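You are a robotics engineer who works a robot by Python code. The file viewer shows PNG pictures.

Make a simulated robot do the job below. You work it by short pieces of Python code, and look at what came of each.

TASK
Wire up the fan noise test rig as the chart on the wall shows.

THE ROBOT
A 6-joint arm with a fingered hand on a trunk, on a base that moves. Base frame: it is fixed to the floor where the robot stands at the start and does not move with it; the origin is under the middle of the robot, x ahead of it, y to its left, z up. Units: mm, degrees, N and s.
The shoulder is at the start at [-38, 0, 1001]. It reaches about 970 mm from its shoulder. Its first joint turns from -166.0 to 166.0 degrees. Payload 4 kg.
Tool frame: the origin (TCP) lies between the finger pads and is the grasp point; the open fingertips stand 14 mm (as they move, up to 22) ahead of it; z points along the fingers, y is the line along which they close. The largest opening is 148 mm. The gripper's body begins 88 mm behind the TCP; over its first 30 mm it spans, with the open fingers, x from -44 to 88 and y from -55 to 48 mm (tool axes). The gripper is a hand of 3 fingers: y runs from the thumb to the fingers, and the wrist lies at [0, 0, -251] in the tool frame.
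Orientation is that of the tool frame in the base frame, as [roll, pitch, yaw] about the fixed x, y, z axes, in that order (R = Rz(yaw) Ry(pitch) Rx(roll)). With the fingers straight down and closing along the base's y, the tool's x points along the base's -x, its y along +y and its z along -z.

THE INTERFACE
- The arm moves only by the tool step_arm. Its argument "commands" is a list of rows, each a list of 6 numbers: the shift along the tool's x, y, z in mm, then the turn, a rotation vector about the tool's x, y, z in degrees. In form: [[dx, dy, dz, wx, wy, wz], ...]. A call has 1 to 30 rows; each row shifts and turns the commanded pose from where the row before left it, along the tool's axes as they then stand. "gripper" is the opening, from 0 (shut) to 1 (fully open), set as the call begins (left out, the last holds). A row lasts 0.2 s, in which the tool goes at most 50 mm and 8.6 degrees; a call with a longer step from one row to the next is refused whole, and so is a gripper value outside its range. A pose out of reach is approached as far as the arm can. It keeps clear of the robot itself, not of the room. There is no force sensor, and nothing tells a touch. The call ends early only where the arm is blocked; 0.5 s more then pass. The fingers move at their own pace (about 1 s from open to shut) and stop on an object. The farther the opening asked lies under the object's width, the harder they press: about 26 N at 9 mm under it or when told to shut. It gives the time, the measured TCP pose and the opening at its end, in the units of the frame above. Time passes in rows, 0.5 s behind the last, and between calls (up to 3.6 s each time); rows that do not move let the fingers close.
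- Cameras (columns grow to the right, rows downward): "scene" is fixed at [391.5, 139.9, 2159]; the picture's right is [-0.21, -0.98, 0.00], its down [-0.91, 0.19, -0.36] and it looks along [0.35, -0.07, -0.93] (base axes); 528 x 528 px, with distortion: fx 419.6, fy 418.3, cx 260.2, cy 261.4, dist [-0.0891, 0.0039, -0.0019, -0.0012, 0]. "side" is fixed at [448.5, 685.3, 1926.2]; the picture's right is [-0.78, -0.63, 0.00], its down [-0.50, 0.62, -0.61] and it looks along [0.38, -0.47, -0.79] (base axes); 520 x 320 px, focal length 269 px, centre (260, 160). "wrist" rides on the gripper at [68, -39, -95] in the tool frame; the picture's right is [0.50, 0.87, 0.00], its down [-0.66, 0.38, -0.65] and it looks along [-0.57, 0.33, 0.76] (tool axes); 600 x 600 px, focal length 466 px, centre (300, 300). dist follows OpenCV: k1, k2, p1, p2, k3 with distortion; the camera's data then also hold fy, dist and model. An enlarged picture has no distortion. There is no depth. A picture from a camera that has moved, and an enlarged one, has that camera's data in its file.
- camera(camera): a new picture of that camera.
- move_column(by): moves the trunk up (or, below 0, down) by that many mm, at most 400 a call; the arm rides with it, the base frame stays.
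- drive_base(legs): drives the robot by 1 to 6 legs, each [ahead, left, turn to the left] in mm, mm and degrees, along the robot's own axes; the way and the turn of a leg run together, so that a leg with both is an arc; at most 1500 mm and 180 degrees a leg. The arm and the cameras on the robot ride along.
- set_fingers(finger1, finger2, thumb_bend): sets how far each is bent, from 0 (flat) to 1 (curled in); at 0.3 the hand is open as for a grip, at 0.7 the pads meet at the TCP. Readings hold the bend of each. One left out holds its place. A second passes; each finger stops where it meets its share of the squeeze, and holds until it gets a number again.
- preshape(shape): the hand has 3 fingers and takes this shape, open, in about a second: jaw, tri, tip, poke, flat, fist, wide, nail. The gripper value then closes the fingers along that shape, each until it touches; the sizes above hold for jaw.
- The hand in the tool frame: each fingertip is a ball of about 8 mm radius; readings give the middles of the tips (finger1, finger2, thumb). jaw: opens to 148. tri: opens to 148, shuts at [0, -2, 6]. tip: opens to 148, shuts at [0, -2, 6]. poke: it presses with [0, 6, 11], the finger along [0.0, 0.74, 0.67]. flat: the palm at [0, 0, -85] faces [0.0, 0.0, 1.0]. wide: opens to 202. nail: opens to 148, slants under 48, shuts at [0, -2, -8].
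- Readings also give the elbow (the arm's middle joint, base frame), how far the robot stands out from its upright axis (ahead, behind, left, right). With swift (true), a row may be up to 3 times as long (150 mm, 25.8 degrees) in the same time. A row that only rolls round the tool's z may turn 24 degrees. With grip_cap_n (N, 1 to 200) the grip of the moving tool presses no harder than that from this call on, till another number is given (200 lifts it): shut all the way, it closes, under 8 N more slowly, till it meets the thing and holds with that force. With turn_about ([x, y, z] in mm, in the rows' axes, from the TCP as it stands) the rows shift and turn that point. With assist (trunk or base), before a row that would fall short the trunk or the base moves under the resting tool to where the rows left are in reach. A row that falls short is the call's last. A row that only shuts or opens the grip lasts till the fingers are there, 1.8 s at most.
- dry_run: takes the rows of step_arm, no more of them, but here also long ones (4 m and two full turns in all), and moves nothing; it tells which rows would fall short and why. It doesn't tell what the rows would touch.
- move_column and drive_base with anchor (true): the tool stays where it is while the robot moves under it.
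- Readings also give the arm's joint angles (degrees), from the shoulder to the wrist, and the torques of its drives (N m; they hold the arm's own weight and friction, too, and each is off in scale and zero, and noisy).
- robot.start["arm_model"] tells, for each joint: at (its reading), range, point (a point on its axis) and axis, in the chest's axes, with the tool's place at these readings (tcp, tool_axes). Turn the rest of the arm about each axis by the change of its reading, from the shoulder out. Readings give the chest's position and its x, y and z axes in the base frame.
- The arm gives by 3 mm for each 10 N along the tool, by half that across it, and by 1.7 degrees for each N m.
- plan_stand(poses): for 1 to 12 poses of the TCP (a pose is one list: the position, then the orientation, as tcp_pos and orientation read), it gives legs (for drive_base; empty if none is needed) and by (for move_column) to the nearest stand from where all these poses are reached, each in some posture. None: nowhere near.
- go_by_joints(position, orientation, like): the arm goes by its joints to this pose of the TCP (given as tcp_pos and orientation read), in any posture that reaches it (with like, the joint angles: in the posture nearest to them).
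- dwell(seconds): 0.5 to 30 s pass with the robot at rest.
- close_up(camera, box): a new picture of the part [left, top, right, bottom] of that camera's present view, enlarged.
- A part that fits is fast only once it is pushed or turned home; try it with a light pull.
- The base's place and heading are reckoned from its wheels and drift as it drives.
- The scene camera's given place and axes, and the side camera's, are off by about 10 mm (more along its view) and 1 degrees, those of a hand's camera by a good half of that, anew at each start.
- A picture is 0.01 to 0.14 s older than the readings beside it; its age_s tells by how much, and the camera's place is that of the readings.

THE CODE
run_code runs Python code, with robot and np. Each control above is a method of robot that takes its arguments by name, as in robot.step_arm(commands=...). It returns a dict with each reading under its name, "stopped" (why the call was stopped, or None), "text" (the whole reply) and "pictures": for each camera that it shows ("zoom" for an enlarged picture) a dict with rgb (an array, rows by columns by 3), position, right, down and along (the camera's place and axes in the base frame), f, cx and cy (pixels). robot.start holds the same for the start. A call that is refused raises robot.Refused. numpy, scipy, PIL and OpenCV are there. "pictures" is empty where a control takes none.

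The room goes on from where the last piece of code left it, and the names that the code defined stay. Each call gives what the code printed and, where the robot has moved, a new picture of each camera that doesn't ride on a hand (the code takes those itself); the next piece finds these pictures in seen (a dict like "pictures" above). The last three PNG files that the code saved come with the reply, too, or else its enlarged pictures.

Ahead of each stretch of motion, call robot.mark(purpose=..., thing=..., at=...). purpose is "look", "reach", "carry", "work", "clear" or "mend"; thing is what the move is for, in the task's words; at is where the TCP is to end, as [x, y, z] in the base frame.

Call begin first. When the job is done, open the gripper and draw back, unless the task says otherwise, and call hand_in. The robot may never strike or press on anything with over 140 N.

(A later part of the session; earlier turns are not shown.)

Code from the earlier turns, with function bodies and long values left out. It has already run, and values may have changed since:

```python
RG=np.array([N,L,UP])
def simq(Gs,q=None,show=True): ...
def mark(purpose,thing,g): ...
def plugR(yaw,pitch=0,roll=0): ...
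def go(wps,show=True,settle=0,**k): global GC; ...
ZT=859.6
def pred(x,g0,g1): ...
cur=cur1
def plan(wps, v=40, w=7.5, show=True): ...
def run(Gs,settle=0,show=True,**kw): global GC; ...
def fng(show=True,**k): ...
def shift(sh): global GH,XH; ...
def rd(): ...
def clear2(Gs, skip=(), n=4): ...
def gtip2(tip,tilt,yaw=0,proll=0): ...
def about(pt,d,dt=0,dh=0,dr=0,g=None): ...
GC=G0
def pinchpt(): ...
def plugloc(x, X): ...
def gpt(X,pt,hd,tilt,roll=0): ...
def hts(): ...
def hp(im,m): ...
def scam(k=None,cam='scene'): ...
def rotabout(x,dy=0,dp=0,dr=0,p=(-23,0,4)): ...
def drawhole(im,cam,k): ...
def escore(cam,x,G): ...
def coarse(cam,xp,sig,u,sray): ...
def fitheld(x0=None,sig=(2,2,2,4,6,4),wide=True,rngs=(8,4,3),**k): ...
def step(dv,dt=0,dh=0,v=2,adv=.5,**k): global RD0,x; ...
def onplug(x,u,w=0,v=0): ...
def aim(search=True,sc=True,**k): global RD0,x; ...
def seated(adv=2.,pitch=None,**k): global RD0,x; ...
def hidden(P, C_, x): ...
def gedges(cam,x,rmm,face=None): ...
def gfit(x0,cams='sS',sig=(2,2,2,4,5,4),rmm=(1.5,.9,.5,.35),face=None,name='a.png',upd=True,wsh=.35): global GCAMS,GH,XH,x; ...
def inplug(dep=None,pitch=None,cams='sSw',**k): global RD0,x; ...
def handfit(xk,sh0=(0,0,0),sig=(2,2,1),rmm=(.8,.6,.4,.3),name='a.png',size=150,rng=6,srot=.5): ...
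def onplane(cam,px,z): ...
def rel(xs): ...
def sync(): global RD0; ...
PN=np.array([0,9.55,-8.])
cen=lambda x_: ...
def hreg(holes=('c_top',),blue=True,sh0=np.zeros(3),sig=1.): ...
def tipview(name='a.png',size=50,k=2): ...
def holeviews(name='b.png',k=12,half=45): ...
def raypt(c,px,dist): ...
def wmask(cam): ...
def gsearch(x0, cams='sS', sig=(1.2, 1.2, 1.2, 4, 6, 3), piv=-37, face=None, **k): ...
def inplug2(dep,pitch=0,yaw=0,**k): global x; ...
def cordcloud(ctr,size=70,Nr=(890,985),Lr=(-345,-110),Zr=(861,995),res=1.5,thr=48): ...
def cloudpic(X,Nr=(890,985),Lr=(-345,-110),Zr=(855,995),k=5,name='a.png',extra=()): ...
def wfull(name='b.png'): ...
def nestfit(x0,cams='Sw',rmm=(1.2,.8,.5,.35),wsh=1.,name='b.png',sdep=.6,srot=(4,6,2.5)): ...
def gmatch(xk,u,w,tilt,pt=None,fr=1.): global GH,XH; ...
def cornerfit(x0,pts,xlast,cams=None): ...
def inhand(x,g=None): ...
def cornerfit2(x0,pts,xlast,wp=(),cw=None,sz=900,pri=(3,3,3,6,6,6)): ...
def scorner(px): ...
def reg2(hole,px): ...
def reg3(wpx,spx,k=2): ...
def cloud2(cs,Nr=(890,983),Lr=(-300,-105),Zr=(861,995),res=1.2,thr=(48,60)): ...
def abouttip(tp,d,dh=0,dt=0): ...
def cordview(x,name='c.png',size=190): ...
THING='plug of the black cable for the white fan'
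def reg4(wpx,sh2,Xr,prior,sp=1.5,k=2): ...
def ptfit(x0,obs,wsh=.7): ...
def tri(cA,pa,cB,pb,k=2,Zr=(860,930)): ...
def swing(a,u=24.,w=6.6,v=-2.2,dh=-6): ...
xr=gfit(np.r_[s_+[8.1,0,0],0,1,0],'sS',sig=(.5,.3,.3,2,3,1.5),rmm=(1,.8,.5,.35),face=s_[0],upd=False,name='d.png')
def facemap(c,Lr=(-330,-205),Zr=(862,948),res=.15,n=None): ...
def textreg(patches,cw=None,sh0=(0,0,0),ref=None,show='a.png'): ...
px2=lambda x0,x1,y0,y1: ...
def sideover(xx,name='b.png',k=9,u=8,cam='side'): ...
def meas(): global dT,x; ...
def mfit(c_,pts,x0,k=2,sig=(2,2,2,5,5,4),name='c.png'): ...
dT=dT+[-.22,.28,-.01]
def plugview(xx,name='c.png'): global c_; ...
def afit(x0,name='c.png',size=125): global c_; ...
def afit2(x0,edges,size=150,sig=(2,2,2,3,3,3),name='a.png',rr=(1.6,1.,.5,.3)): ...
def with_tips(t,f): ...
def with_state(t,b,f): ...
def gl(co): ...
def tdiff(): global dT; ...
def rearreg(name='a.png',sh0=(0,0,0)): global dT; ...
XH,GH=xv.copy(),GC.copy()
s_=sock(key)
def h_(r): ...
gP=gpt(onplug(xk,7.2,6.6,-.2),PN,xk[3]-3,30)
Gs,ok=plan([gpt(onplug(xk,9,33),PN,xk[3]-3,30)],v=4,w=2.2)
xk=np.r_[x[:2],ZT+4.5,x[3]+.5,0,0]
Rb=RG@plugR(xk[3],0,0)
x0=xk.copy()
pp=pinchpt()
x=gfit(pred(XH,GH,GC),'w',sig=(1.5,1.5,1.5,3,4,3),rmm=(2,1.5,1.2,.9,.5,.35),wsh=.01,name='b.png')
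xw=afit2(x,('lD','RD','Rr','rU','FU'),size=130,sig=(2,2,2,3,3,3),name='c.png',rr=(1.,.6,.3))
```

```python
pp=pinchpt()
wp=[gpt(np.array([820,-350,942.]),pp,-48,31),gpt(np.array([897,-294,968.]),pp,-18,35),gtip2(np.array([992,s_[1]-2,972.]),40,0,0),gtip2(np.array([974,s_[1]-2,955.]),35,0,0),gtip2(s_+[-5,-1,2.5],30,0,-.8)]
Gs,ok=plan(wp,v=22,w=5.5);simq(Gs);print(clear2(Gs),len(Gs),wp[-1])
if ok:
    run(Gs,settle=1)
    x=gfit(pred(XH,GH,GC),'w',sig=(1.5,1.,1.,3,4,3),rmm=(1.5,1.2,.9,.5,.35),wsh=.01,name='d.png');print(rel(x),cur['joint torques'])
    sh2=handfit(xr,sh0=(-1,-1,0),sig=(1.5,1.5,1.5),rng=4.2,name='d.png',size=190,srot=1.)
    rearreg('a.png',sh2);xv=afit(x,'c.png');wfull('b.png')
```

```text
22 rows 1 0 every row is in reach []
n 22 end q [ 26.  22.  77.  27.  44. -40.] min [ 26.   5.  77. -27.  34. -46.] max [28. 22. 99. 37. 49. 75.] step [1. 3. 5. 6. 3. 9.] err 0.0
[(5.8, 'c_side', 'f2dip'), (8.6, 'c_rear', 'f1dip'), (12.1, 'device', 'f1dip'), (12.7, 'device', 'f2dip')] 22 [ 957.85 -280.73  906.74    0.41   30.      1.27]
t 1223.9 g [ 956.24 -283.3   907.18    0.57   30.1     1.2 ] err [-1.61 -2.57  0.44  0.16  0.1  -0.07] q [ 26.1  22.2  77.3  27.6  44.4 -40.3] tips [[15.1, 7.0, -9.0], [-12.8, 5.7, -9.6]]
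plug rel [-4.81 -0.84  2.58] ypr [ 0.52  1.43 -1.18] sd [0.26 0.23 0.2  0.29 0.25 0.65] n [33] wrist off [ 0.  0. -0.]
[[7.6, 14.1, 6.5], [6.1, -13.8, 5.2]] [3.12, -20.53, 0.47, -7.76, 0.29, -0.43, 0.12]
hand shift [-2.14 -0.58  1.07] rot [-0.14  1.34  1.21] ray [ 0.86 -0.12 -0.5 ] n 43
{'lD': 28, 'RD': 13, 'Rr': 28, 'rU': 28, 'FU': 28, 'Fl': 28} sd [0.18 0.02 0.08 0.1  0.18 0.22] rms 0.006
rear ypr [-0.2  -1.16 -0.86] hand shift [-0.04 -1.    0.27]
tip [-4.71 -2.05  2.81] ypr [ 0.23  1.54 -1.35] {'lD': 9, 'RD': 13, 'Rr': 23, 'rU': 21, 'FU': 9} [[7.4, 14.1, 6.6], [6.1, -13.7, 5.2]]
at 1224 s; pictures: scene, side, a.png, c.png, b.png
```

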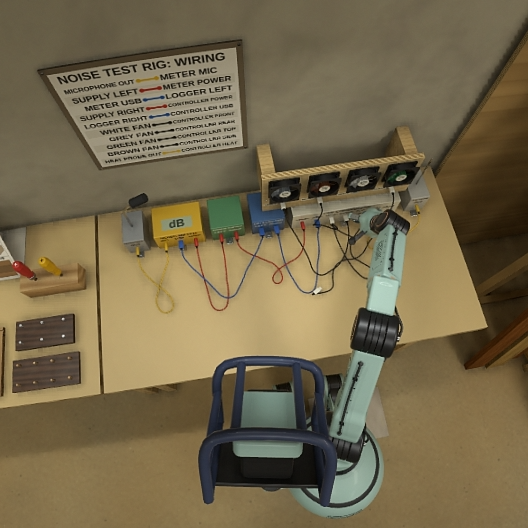

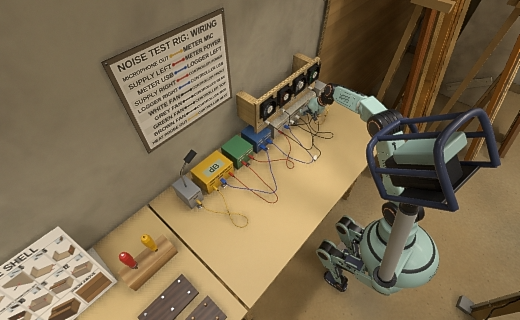

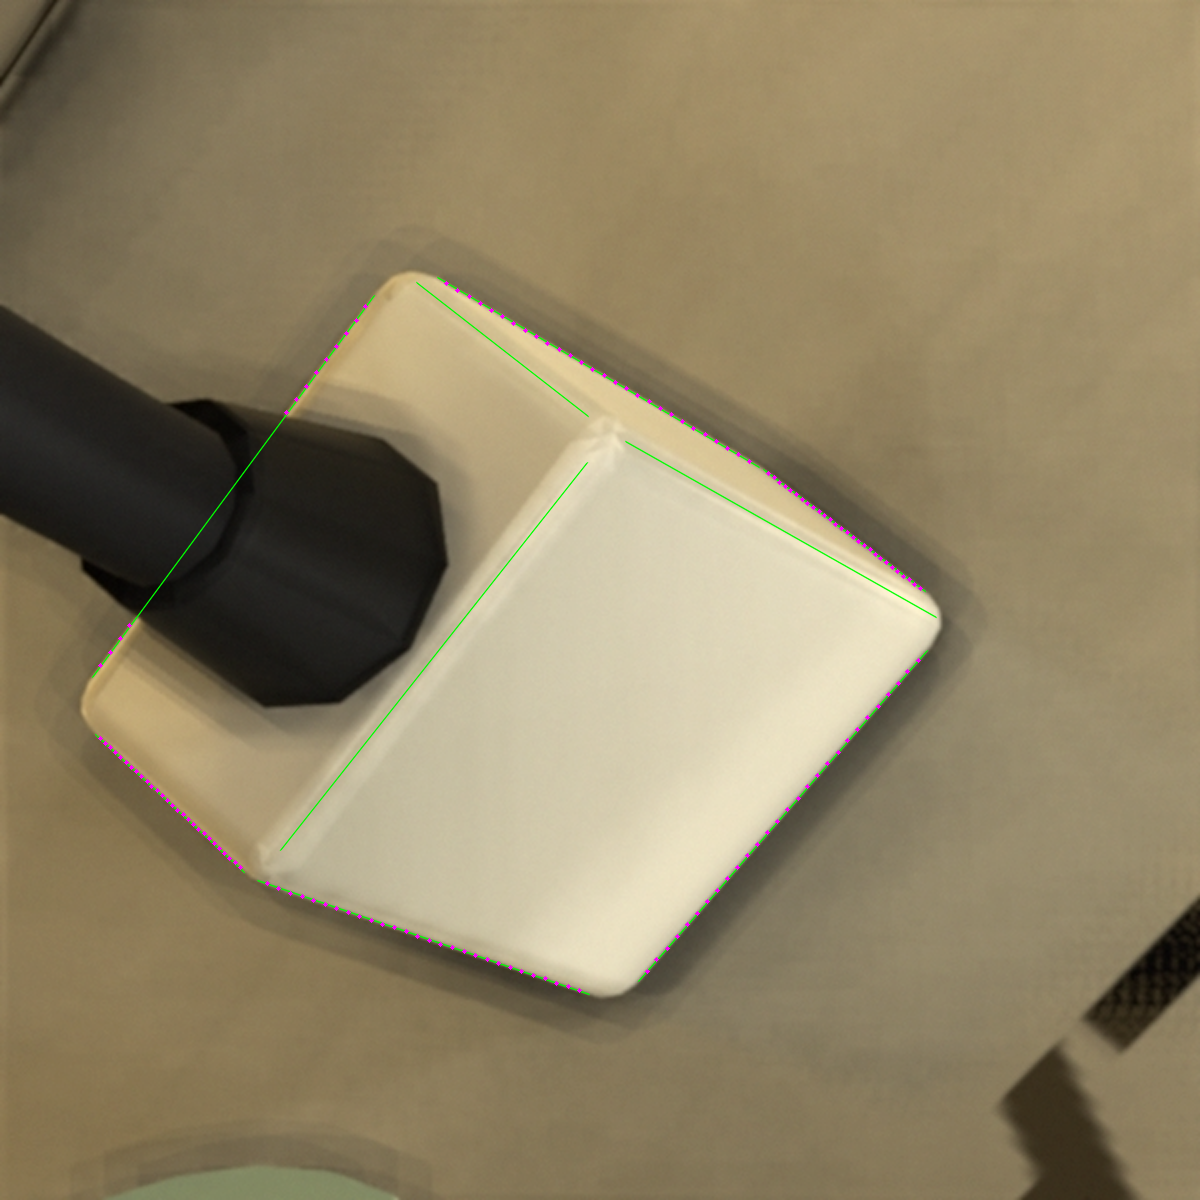

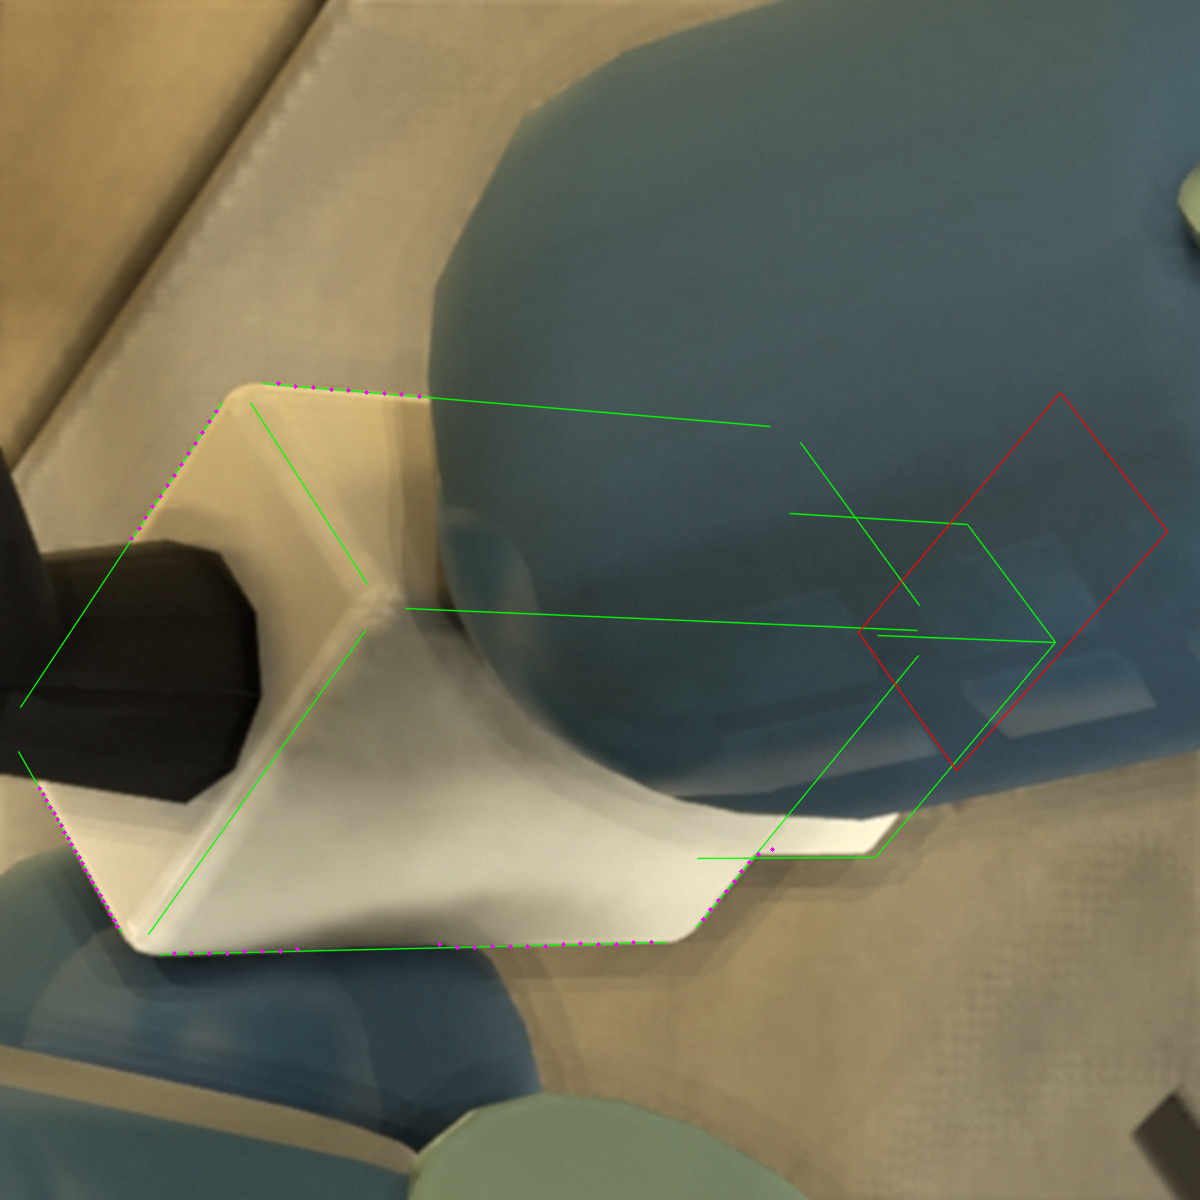

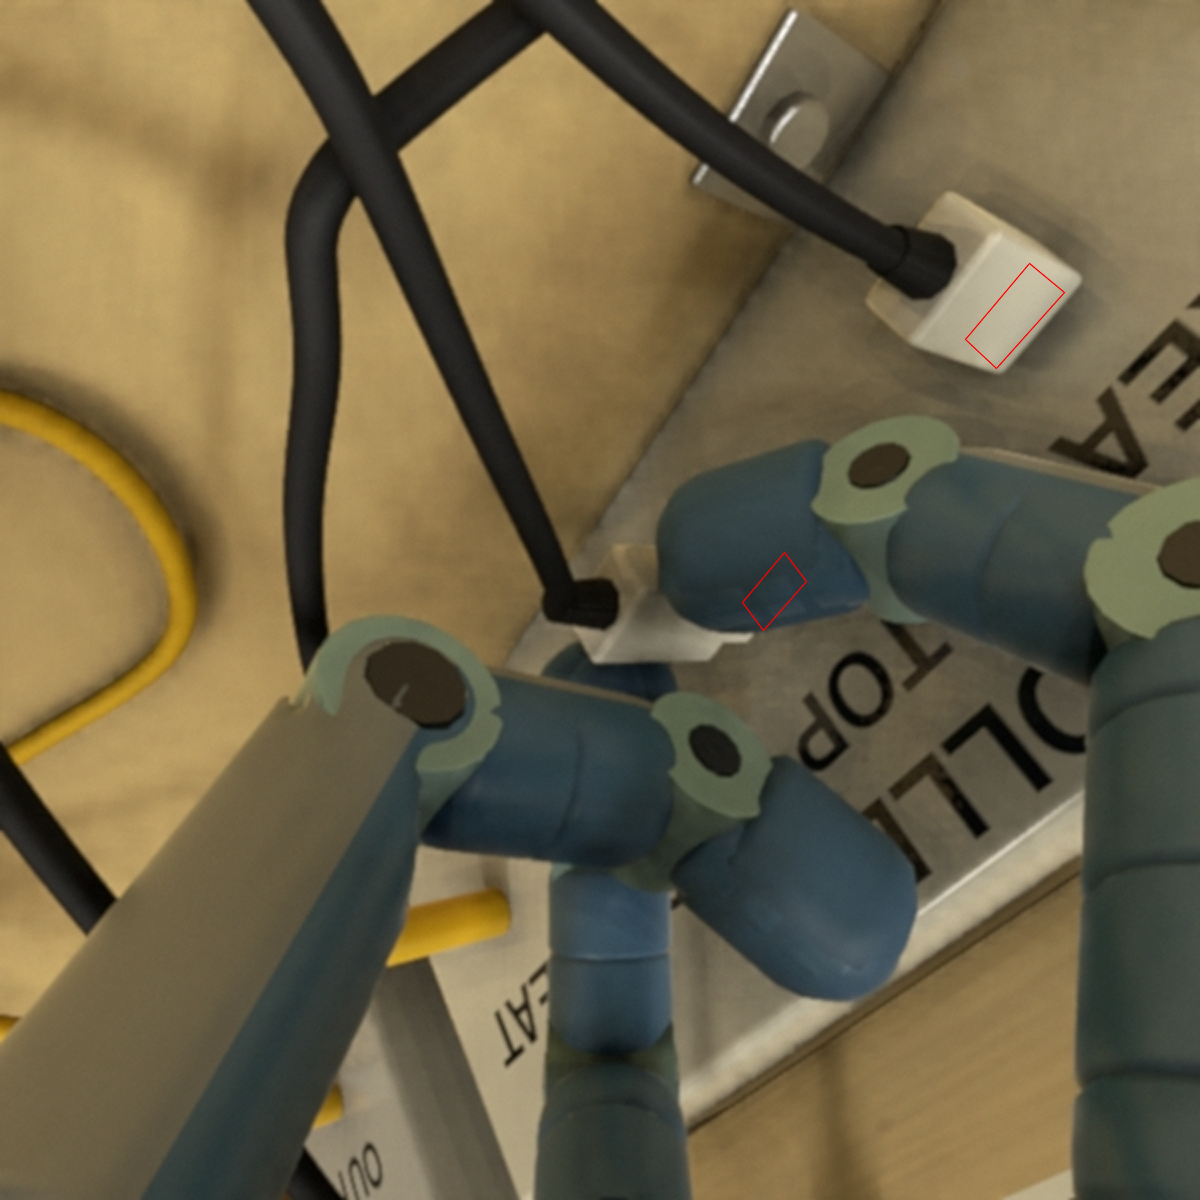

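```python
XH,GH=xv.copy(),GC.copy();shift(dT);RD0=rd()
g=gtip2(s_+[-1.3,-.25,.2],28.7,0,-.8);print(g,pred(XH,GH,g)[3:],clear2([g])[:3])
go([g],cmd=True,v=3,w=2,settle=1)
rearreg('a.png');xv=afit(pred(XH,GH,GC),'c.png');tipview('b.png')
```

```text
[ 961.34 -279.89  904.89    0.15   28.7     1.83] [-0.    0.24 -0.8 ] [(4.8, 'c_side', 'f2dip'), (6.9, 'c_rear', 'f1dip'), (8.2, 'device', 'f1dip')]
t 1224.8 g [ 959.93 -282.16  904.01    0.07   28.7     1.9 ] err [-1.4  -2.27 -0.87 -0.08  0.    0.07] q [ 25.6  23.3  75.4  26.1  46.  -37.8] tips [[15.1, 7.0, -9.0], [-12.8, 5.7, -9.6]]
{'lD': 28, 'RD': 13, 'Rr': 28, 'rU': 28, 'FU': 28, 'Fl': 28} sd [0.17 0.03 0.07 0.11 0.19 0.22] rms 0.008
rear ypr [ 0.06 -1.22 -0.87] hand shift [ 0.14 -0.24 -1.2 ]
tip [-1.15 -0.5  -1.01] ypr [ 0.01  0.21 -0.89] {'lD': 9, 'RD': 13, 'Rr': 23, 'rU': 17, 'FU': 8} [[7.4, 14.1, 6.6], [6.0, -13.7, 5.2]]
at 1225 s; pictures: scene, side, a.png, c.png, b.png
```

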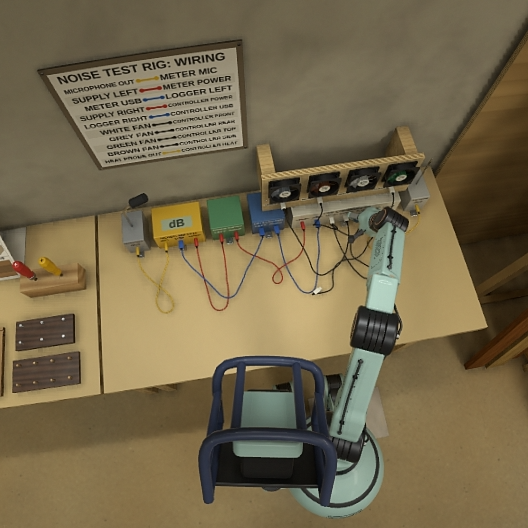

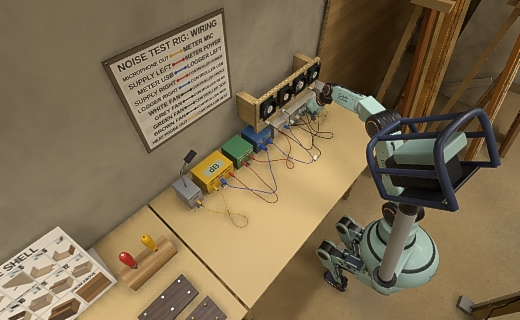

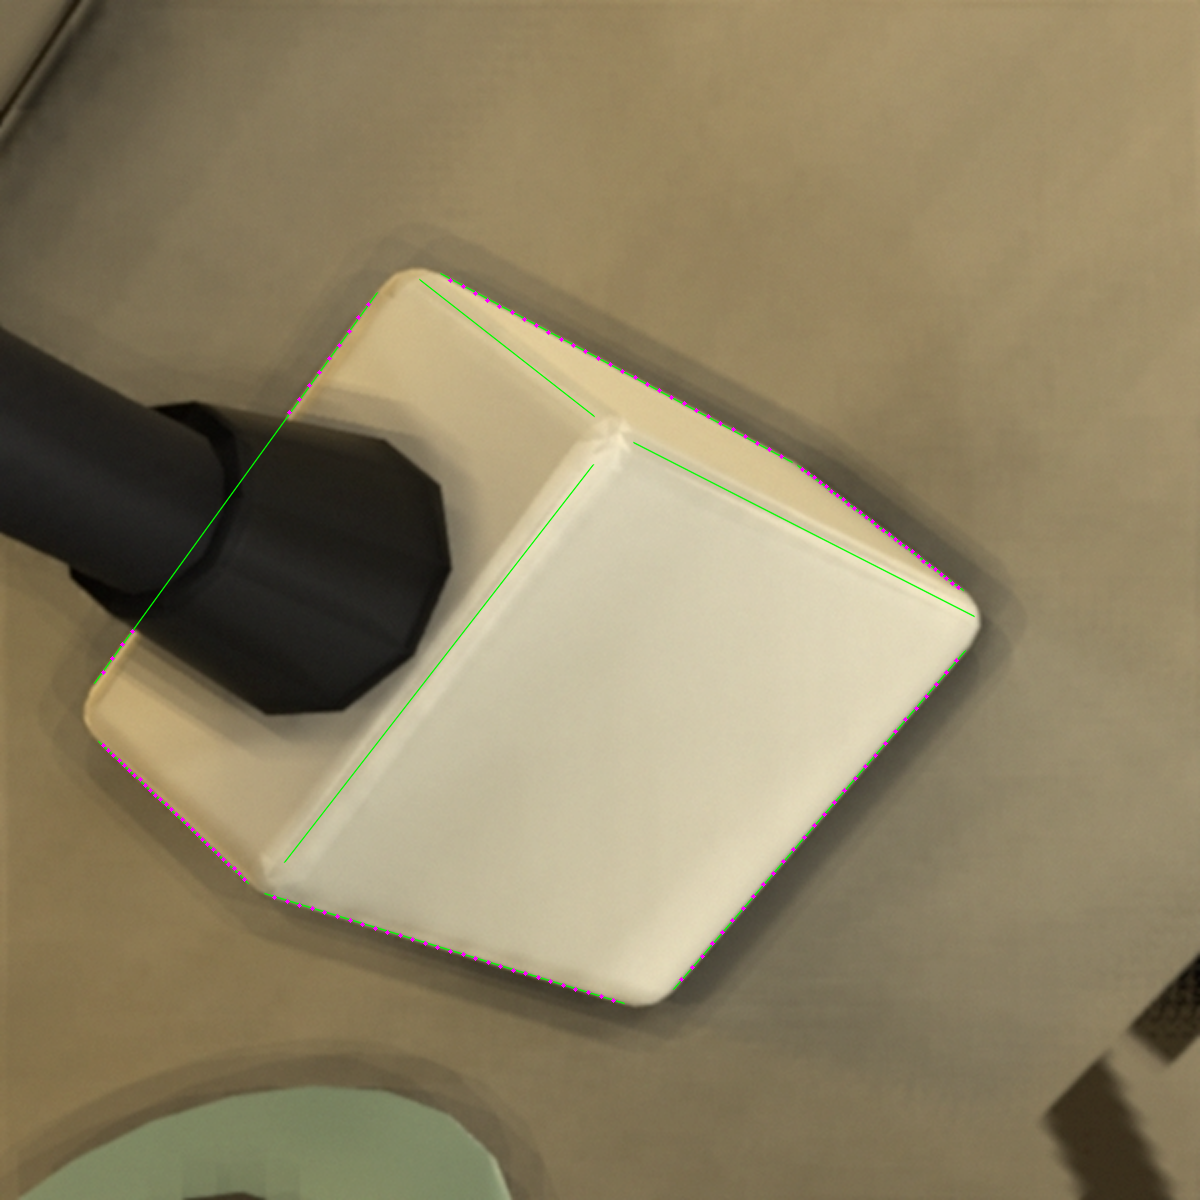

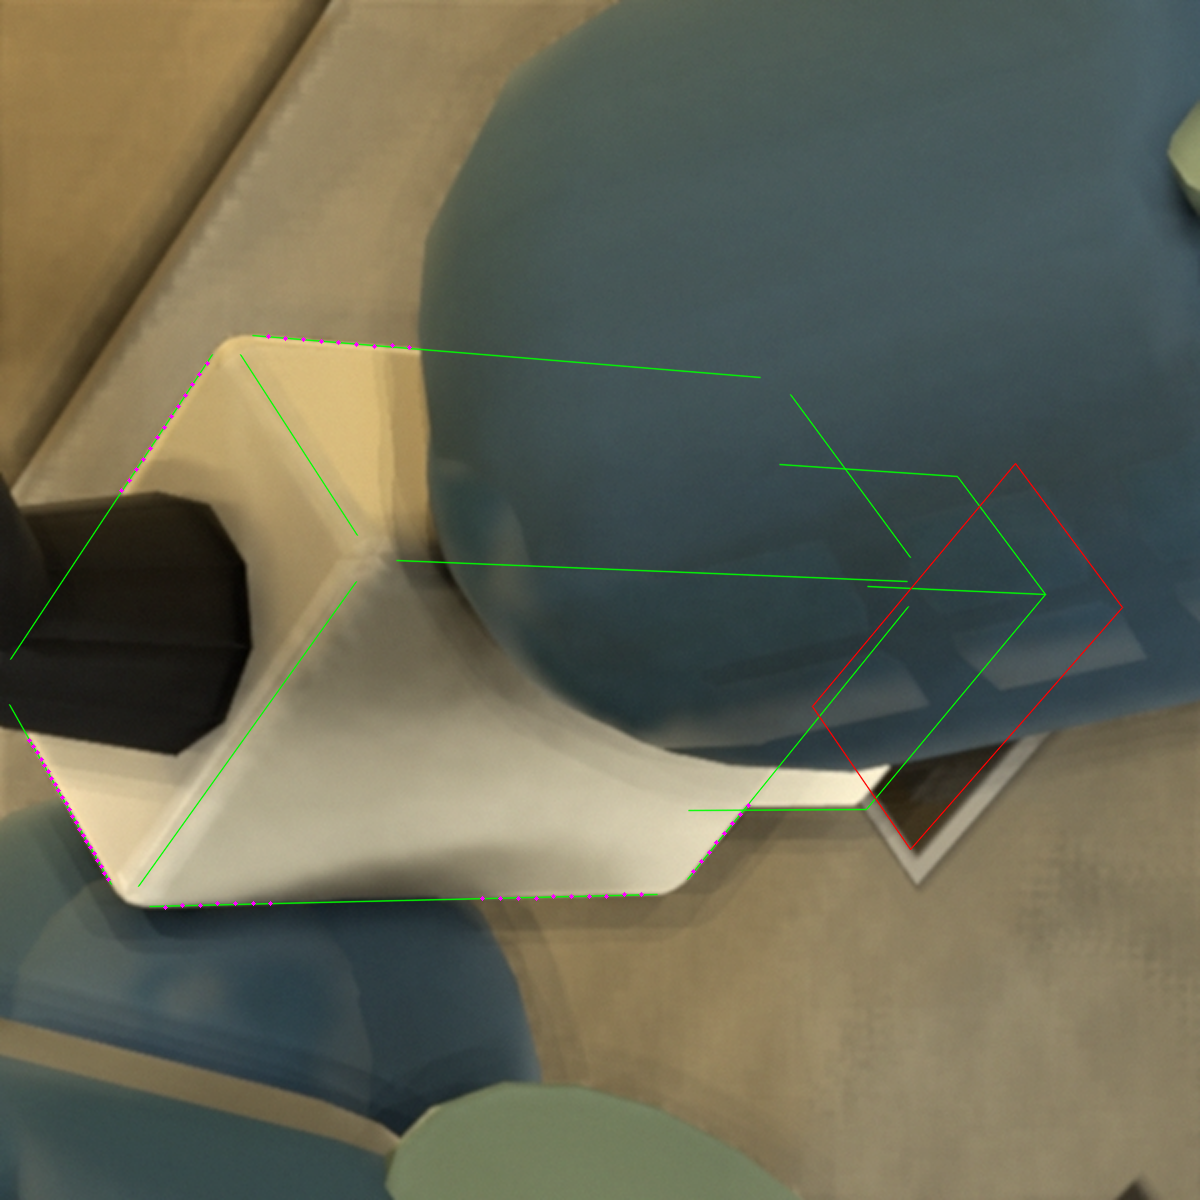

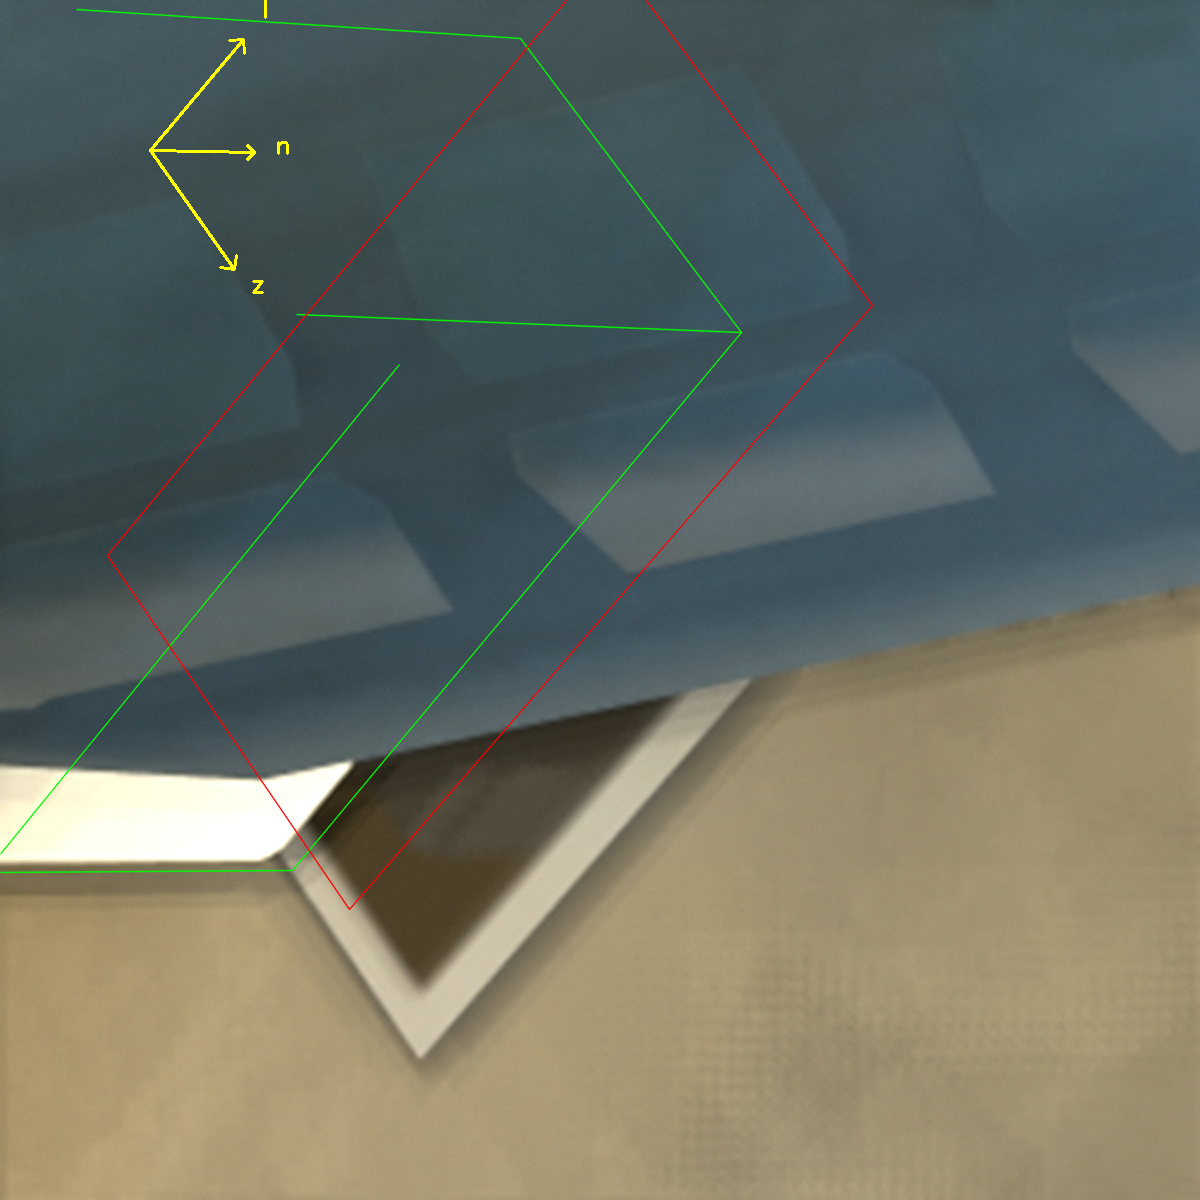

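```python
XH,GH=xv.copy(),GC.copy();shift(dT);RD0=rd();mark('work',THING,GC+[5,0,0,0,0,0])
go([GC+[.2,.15,.9,0,0,0],GC+[.9,.2,1.2,0,0,0]],cmd=True,v=1.2,w=2,settle=1)
rearreg('a.png');xv=afit(pred(XH,GH,GC),'c.png');tipview('b.png')
```

```text
t 1225.5 g [ 959.11 -281.71  905.91    0.07   28.7     1.9 ] err [-3.27 -1.77  1.02 -0.08  0.    0.07] q [ 25.6  23.3  75.1  25.9  46.2 -37.6] tips [[15.1, 7.0, -9.0], [-12.8, 5.7, -9.6]]
{'lD': 28, 'RD': 13, 'Rr': 28, 'rU': 28, 'FU': 28, 'Fl': 28} sd [0.17 0.03 0.08 0.11 0.2  0.23] rms 0.006
rear ypr [ 0.07 -1.28 -0.88] hand shift [-0.1  -0.36  0.46]
tip [-0.34 -0.69  0.65] ypr [-0.06  0.25 -0.89] {'lD': 9, 'RD': 13, 'Rr': 23, 'rU': 18, 'FU': 8} [[7.4, 14.1, 6.6], [6.1, -13.7, 5.2]]
at 1226 s; pictures: scene, side, a.png, c.png, b.png
```

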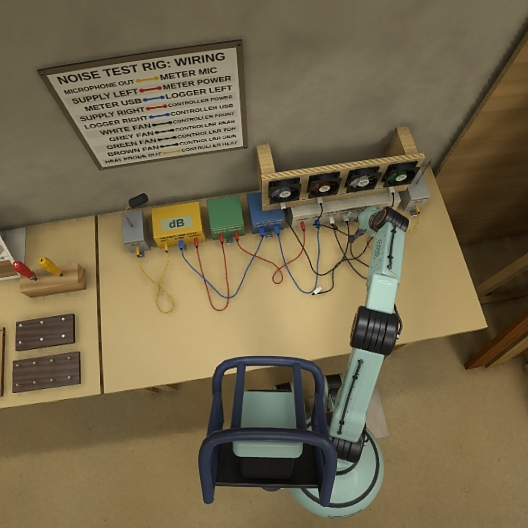

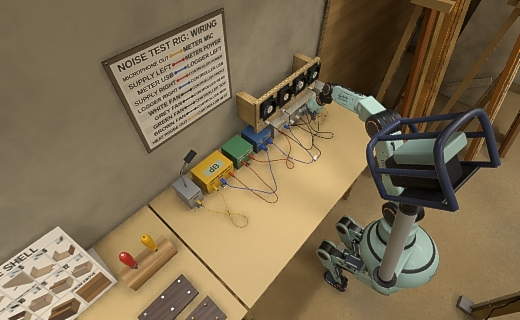

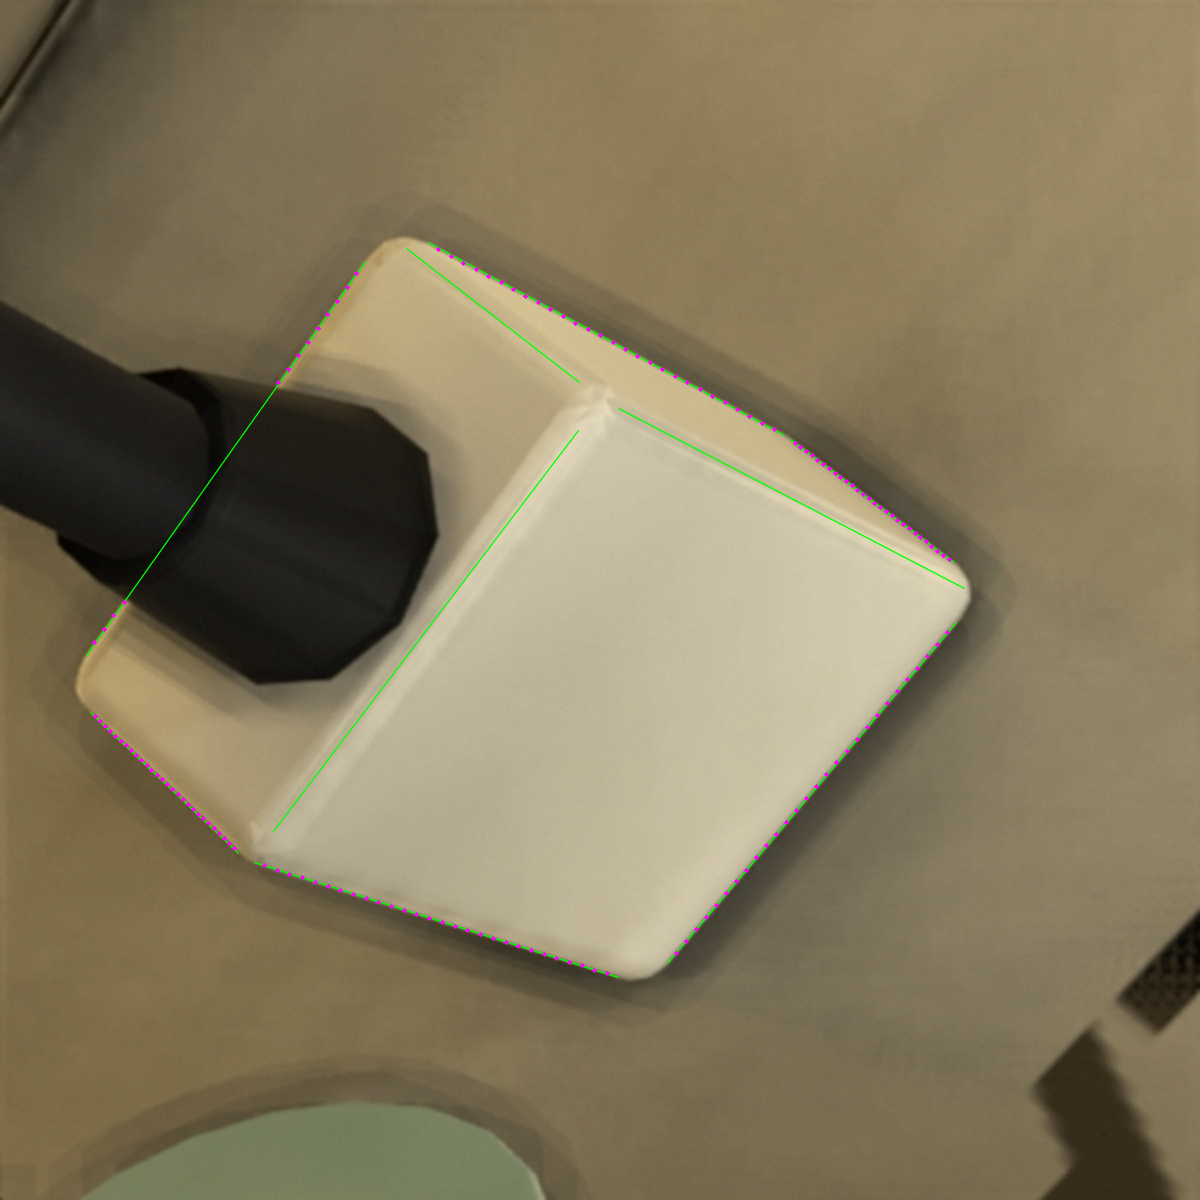

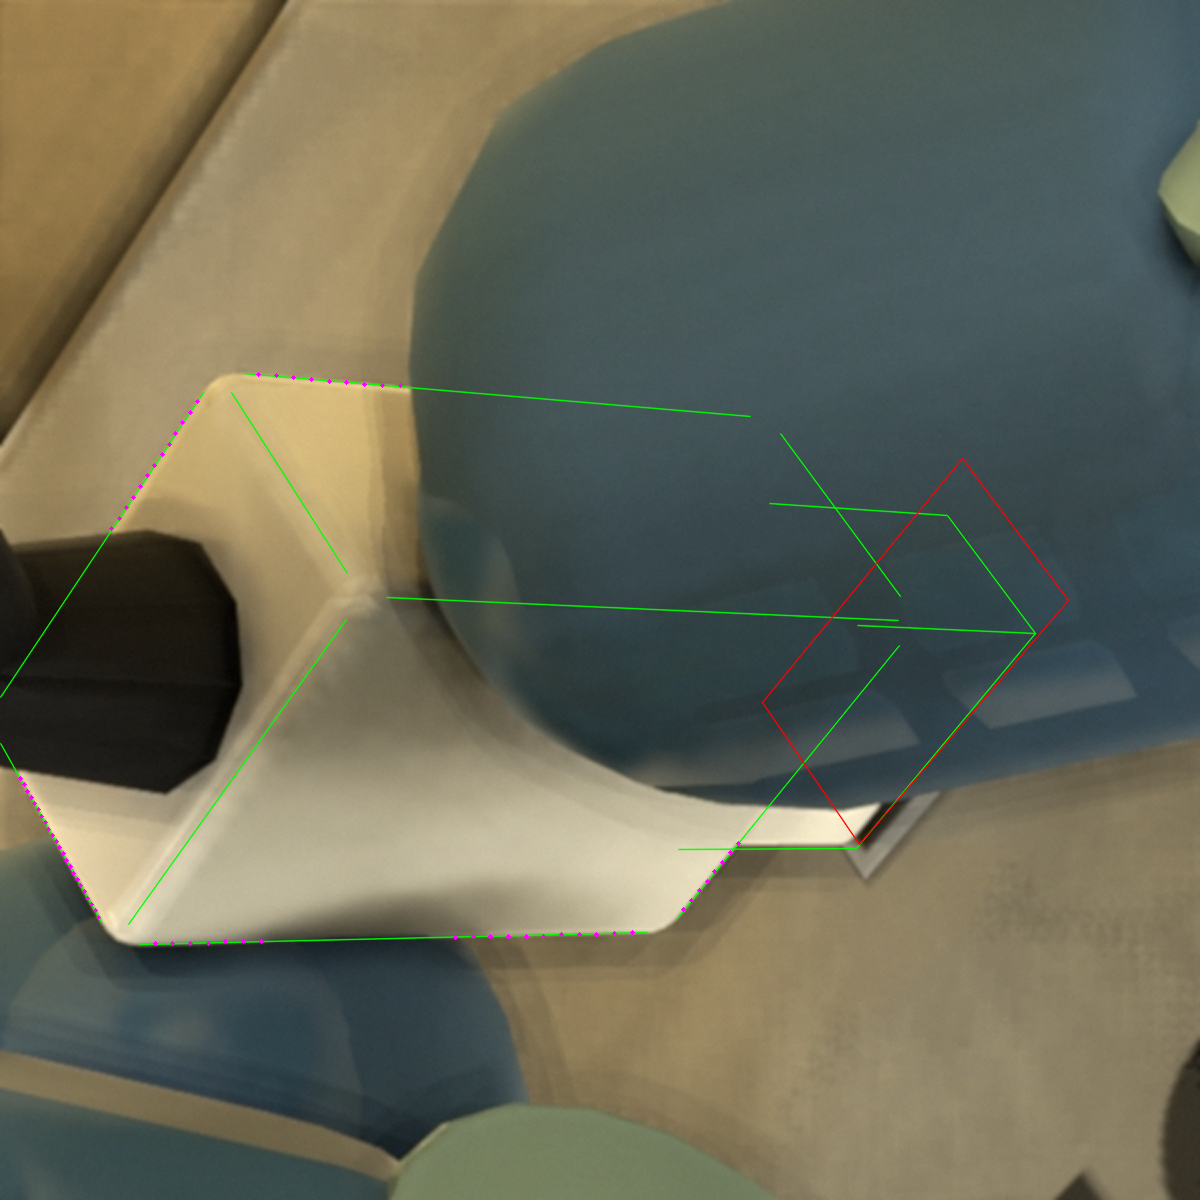

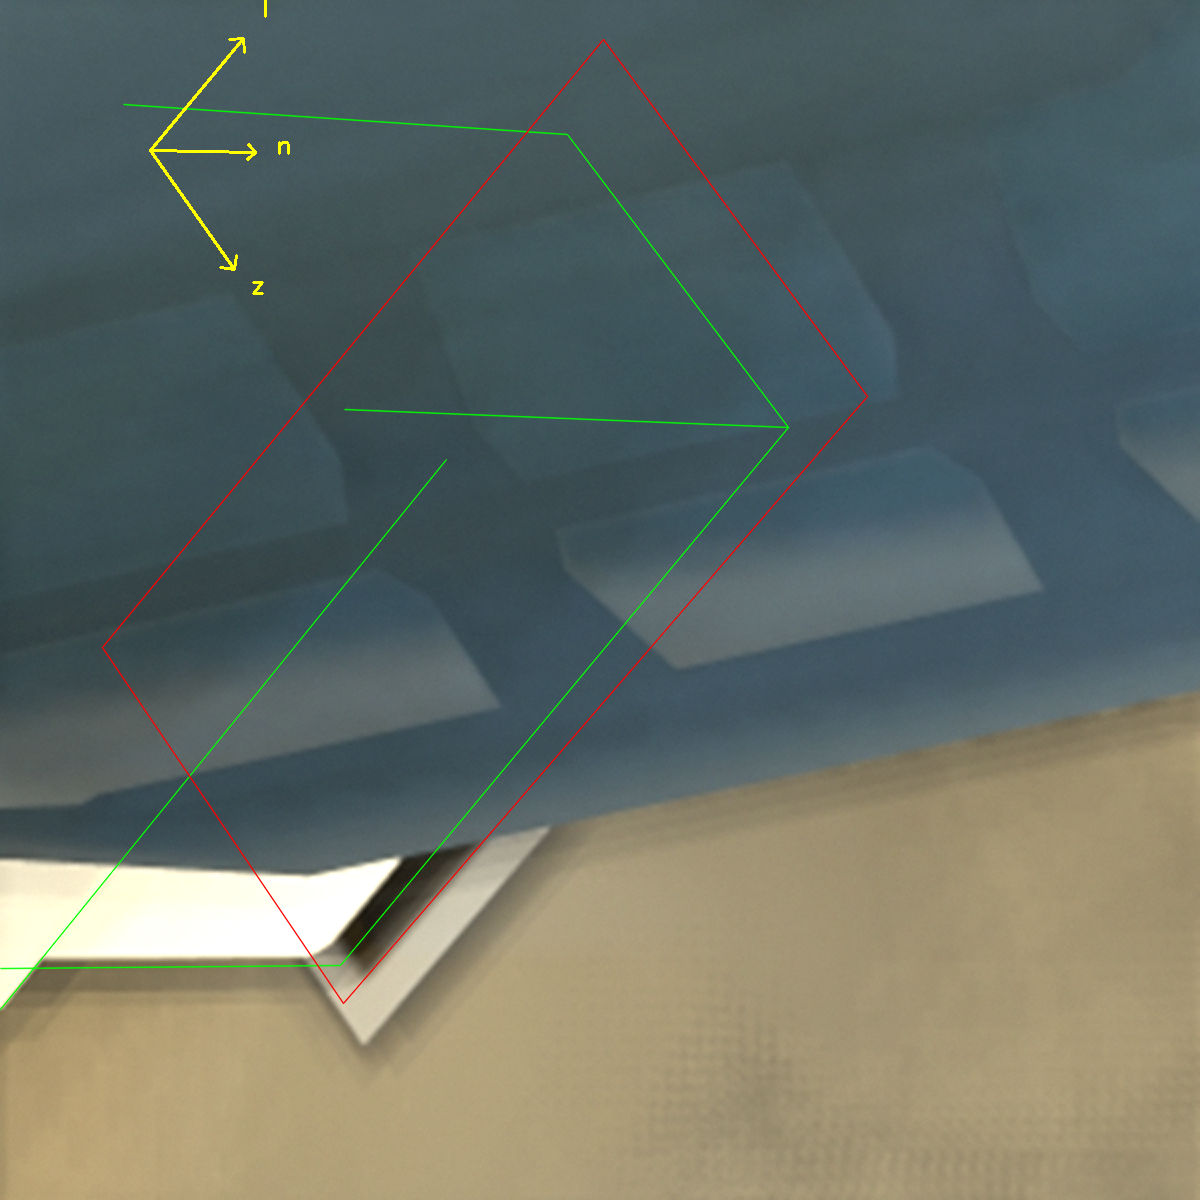

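```python
XH,GH=xv.copy(),GC.copy();shift(dT);RD0=rd()
go([GC+[.1,.35,-.3,0,0,0],GC+[.7,.45,-.35,0,0,0]],cmd=True,v=.8,w=2,settle=1)
rearreg('a.png');xv=afit(pred(XH,GH,GC),'c.png');tipview('b.png')
```

```text
t 1226.2 g [ 960.31 -279.82  906.01    0.07   28.7     1.8 ] err [-2.67  0.02  1.02 -0.08  0.   -0.03] q [ 25.5  23.3  75.2  25.9  46.1 -37.5] tips [[15.1, 7.0, -9.0], [-12.8, 5.7, -9.6]]
{'lD': 28, 'RD': 12, 'Rr': 28, 'rU': 28, 'FU': 28, 'Fl': 28} sd [0.17 0.03 0.08 0.11 0.2  0.23] rms 0.008
rear ypr [ 0.04 -1.27 -0.87] hand shift [-0.49  0.68  0.24]
tip [-0.16  0.47  0.29] ypr [-0.01 -0.5  -0.86] {'lD': 9, 'RD': 13, 'Rr': 23, 'rU': 19, 'FU': 9} [[7.3, 14.1, 6.6], [6.0, -13.7, 5.2]]
at 1226 s; pictures: scene, side, a.png, c.png, b.png
```

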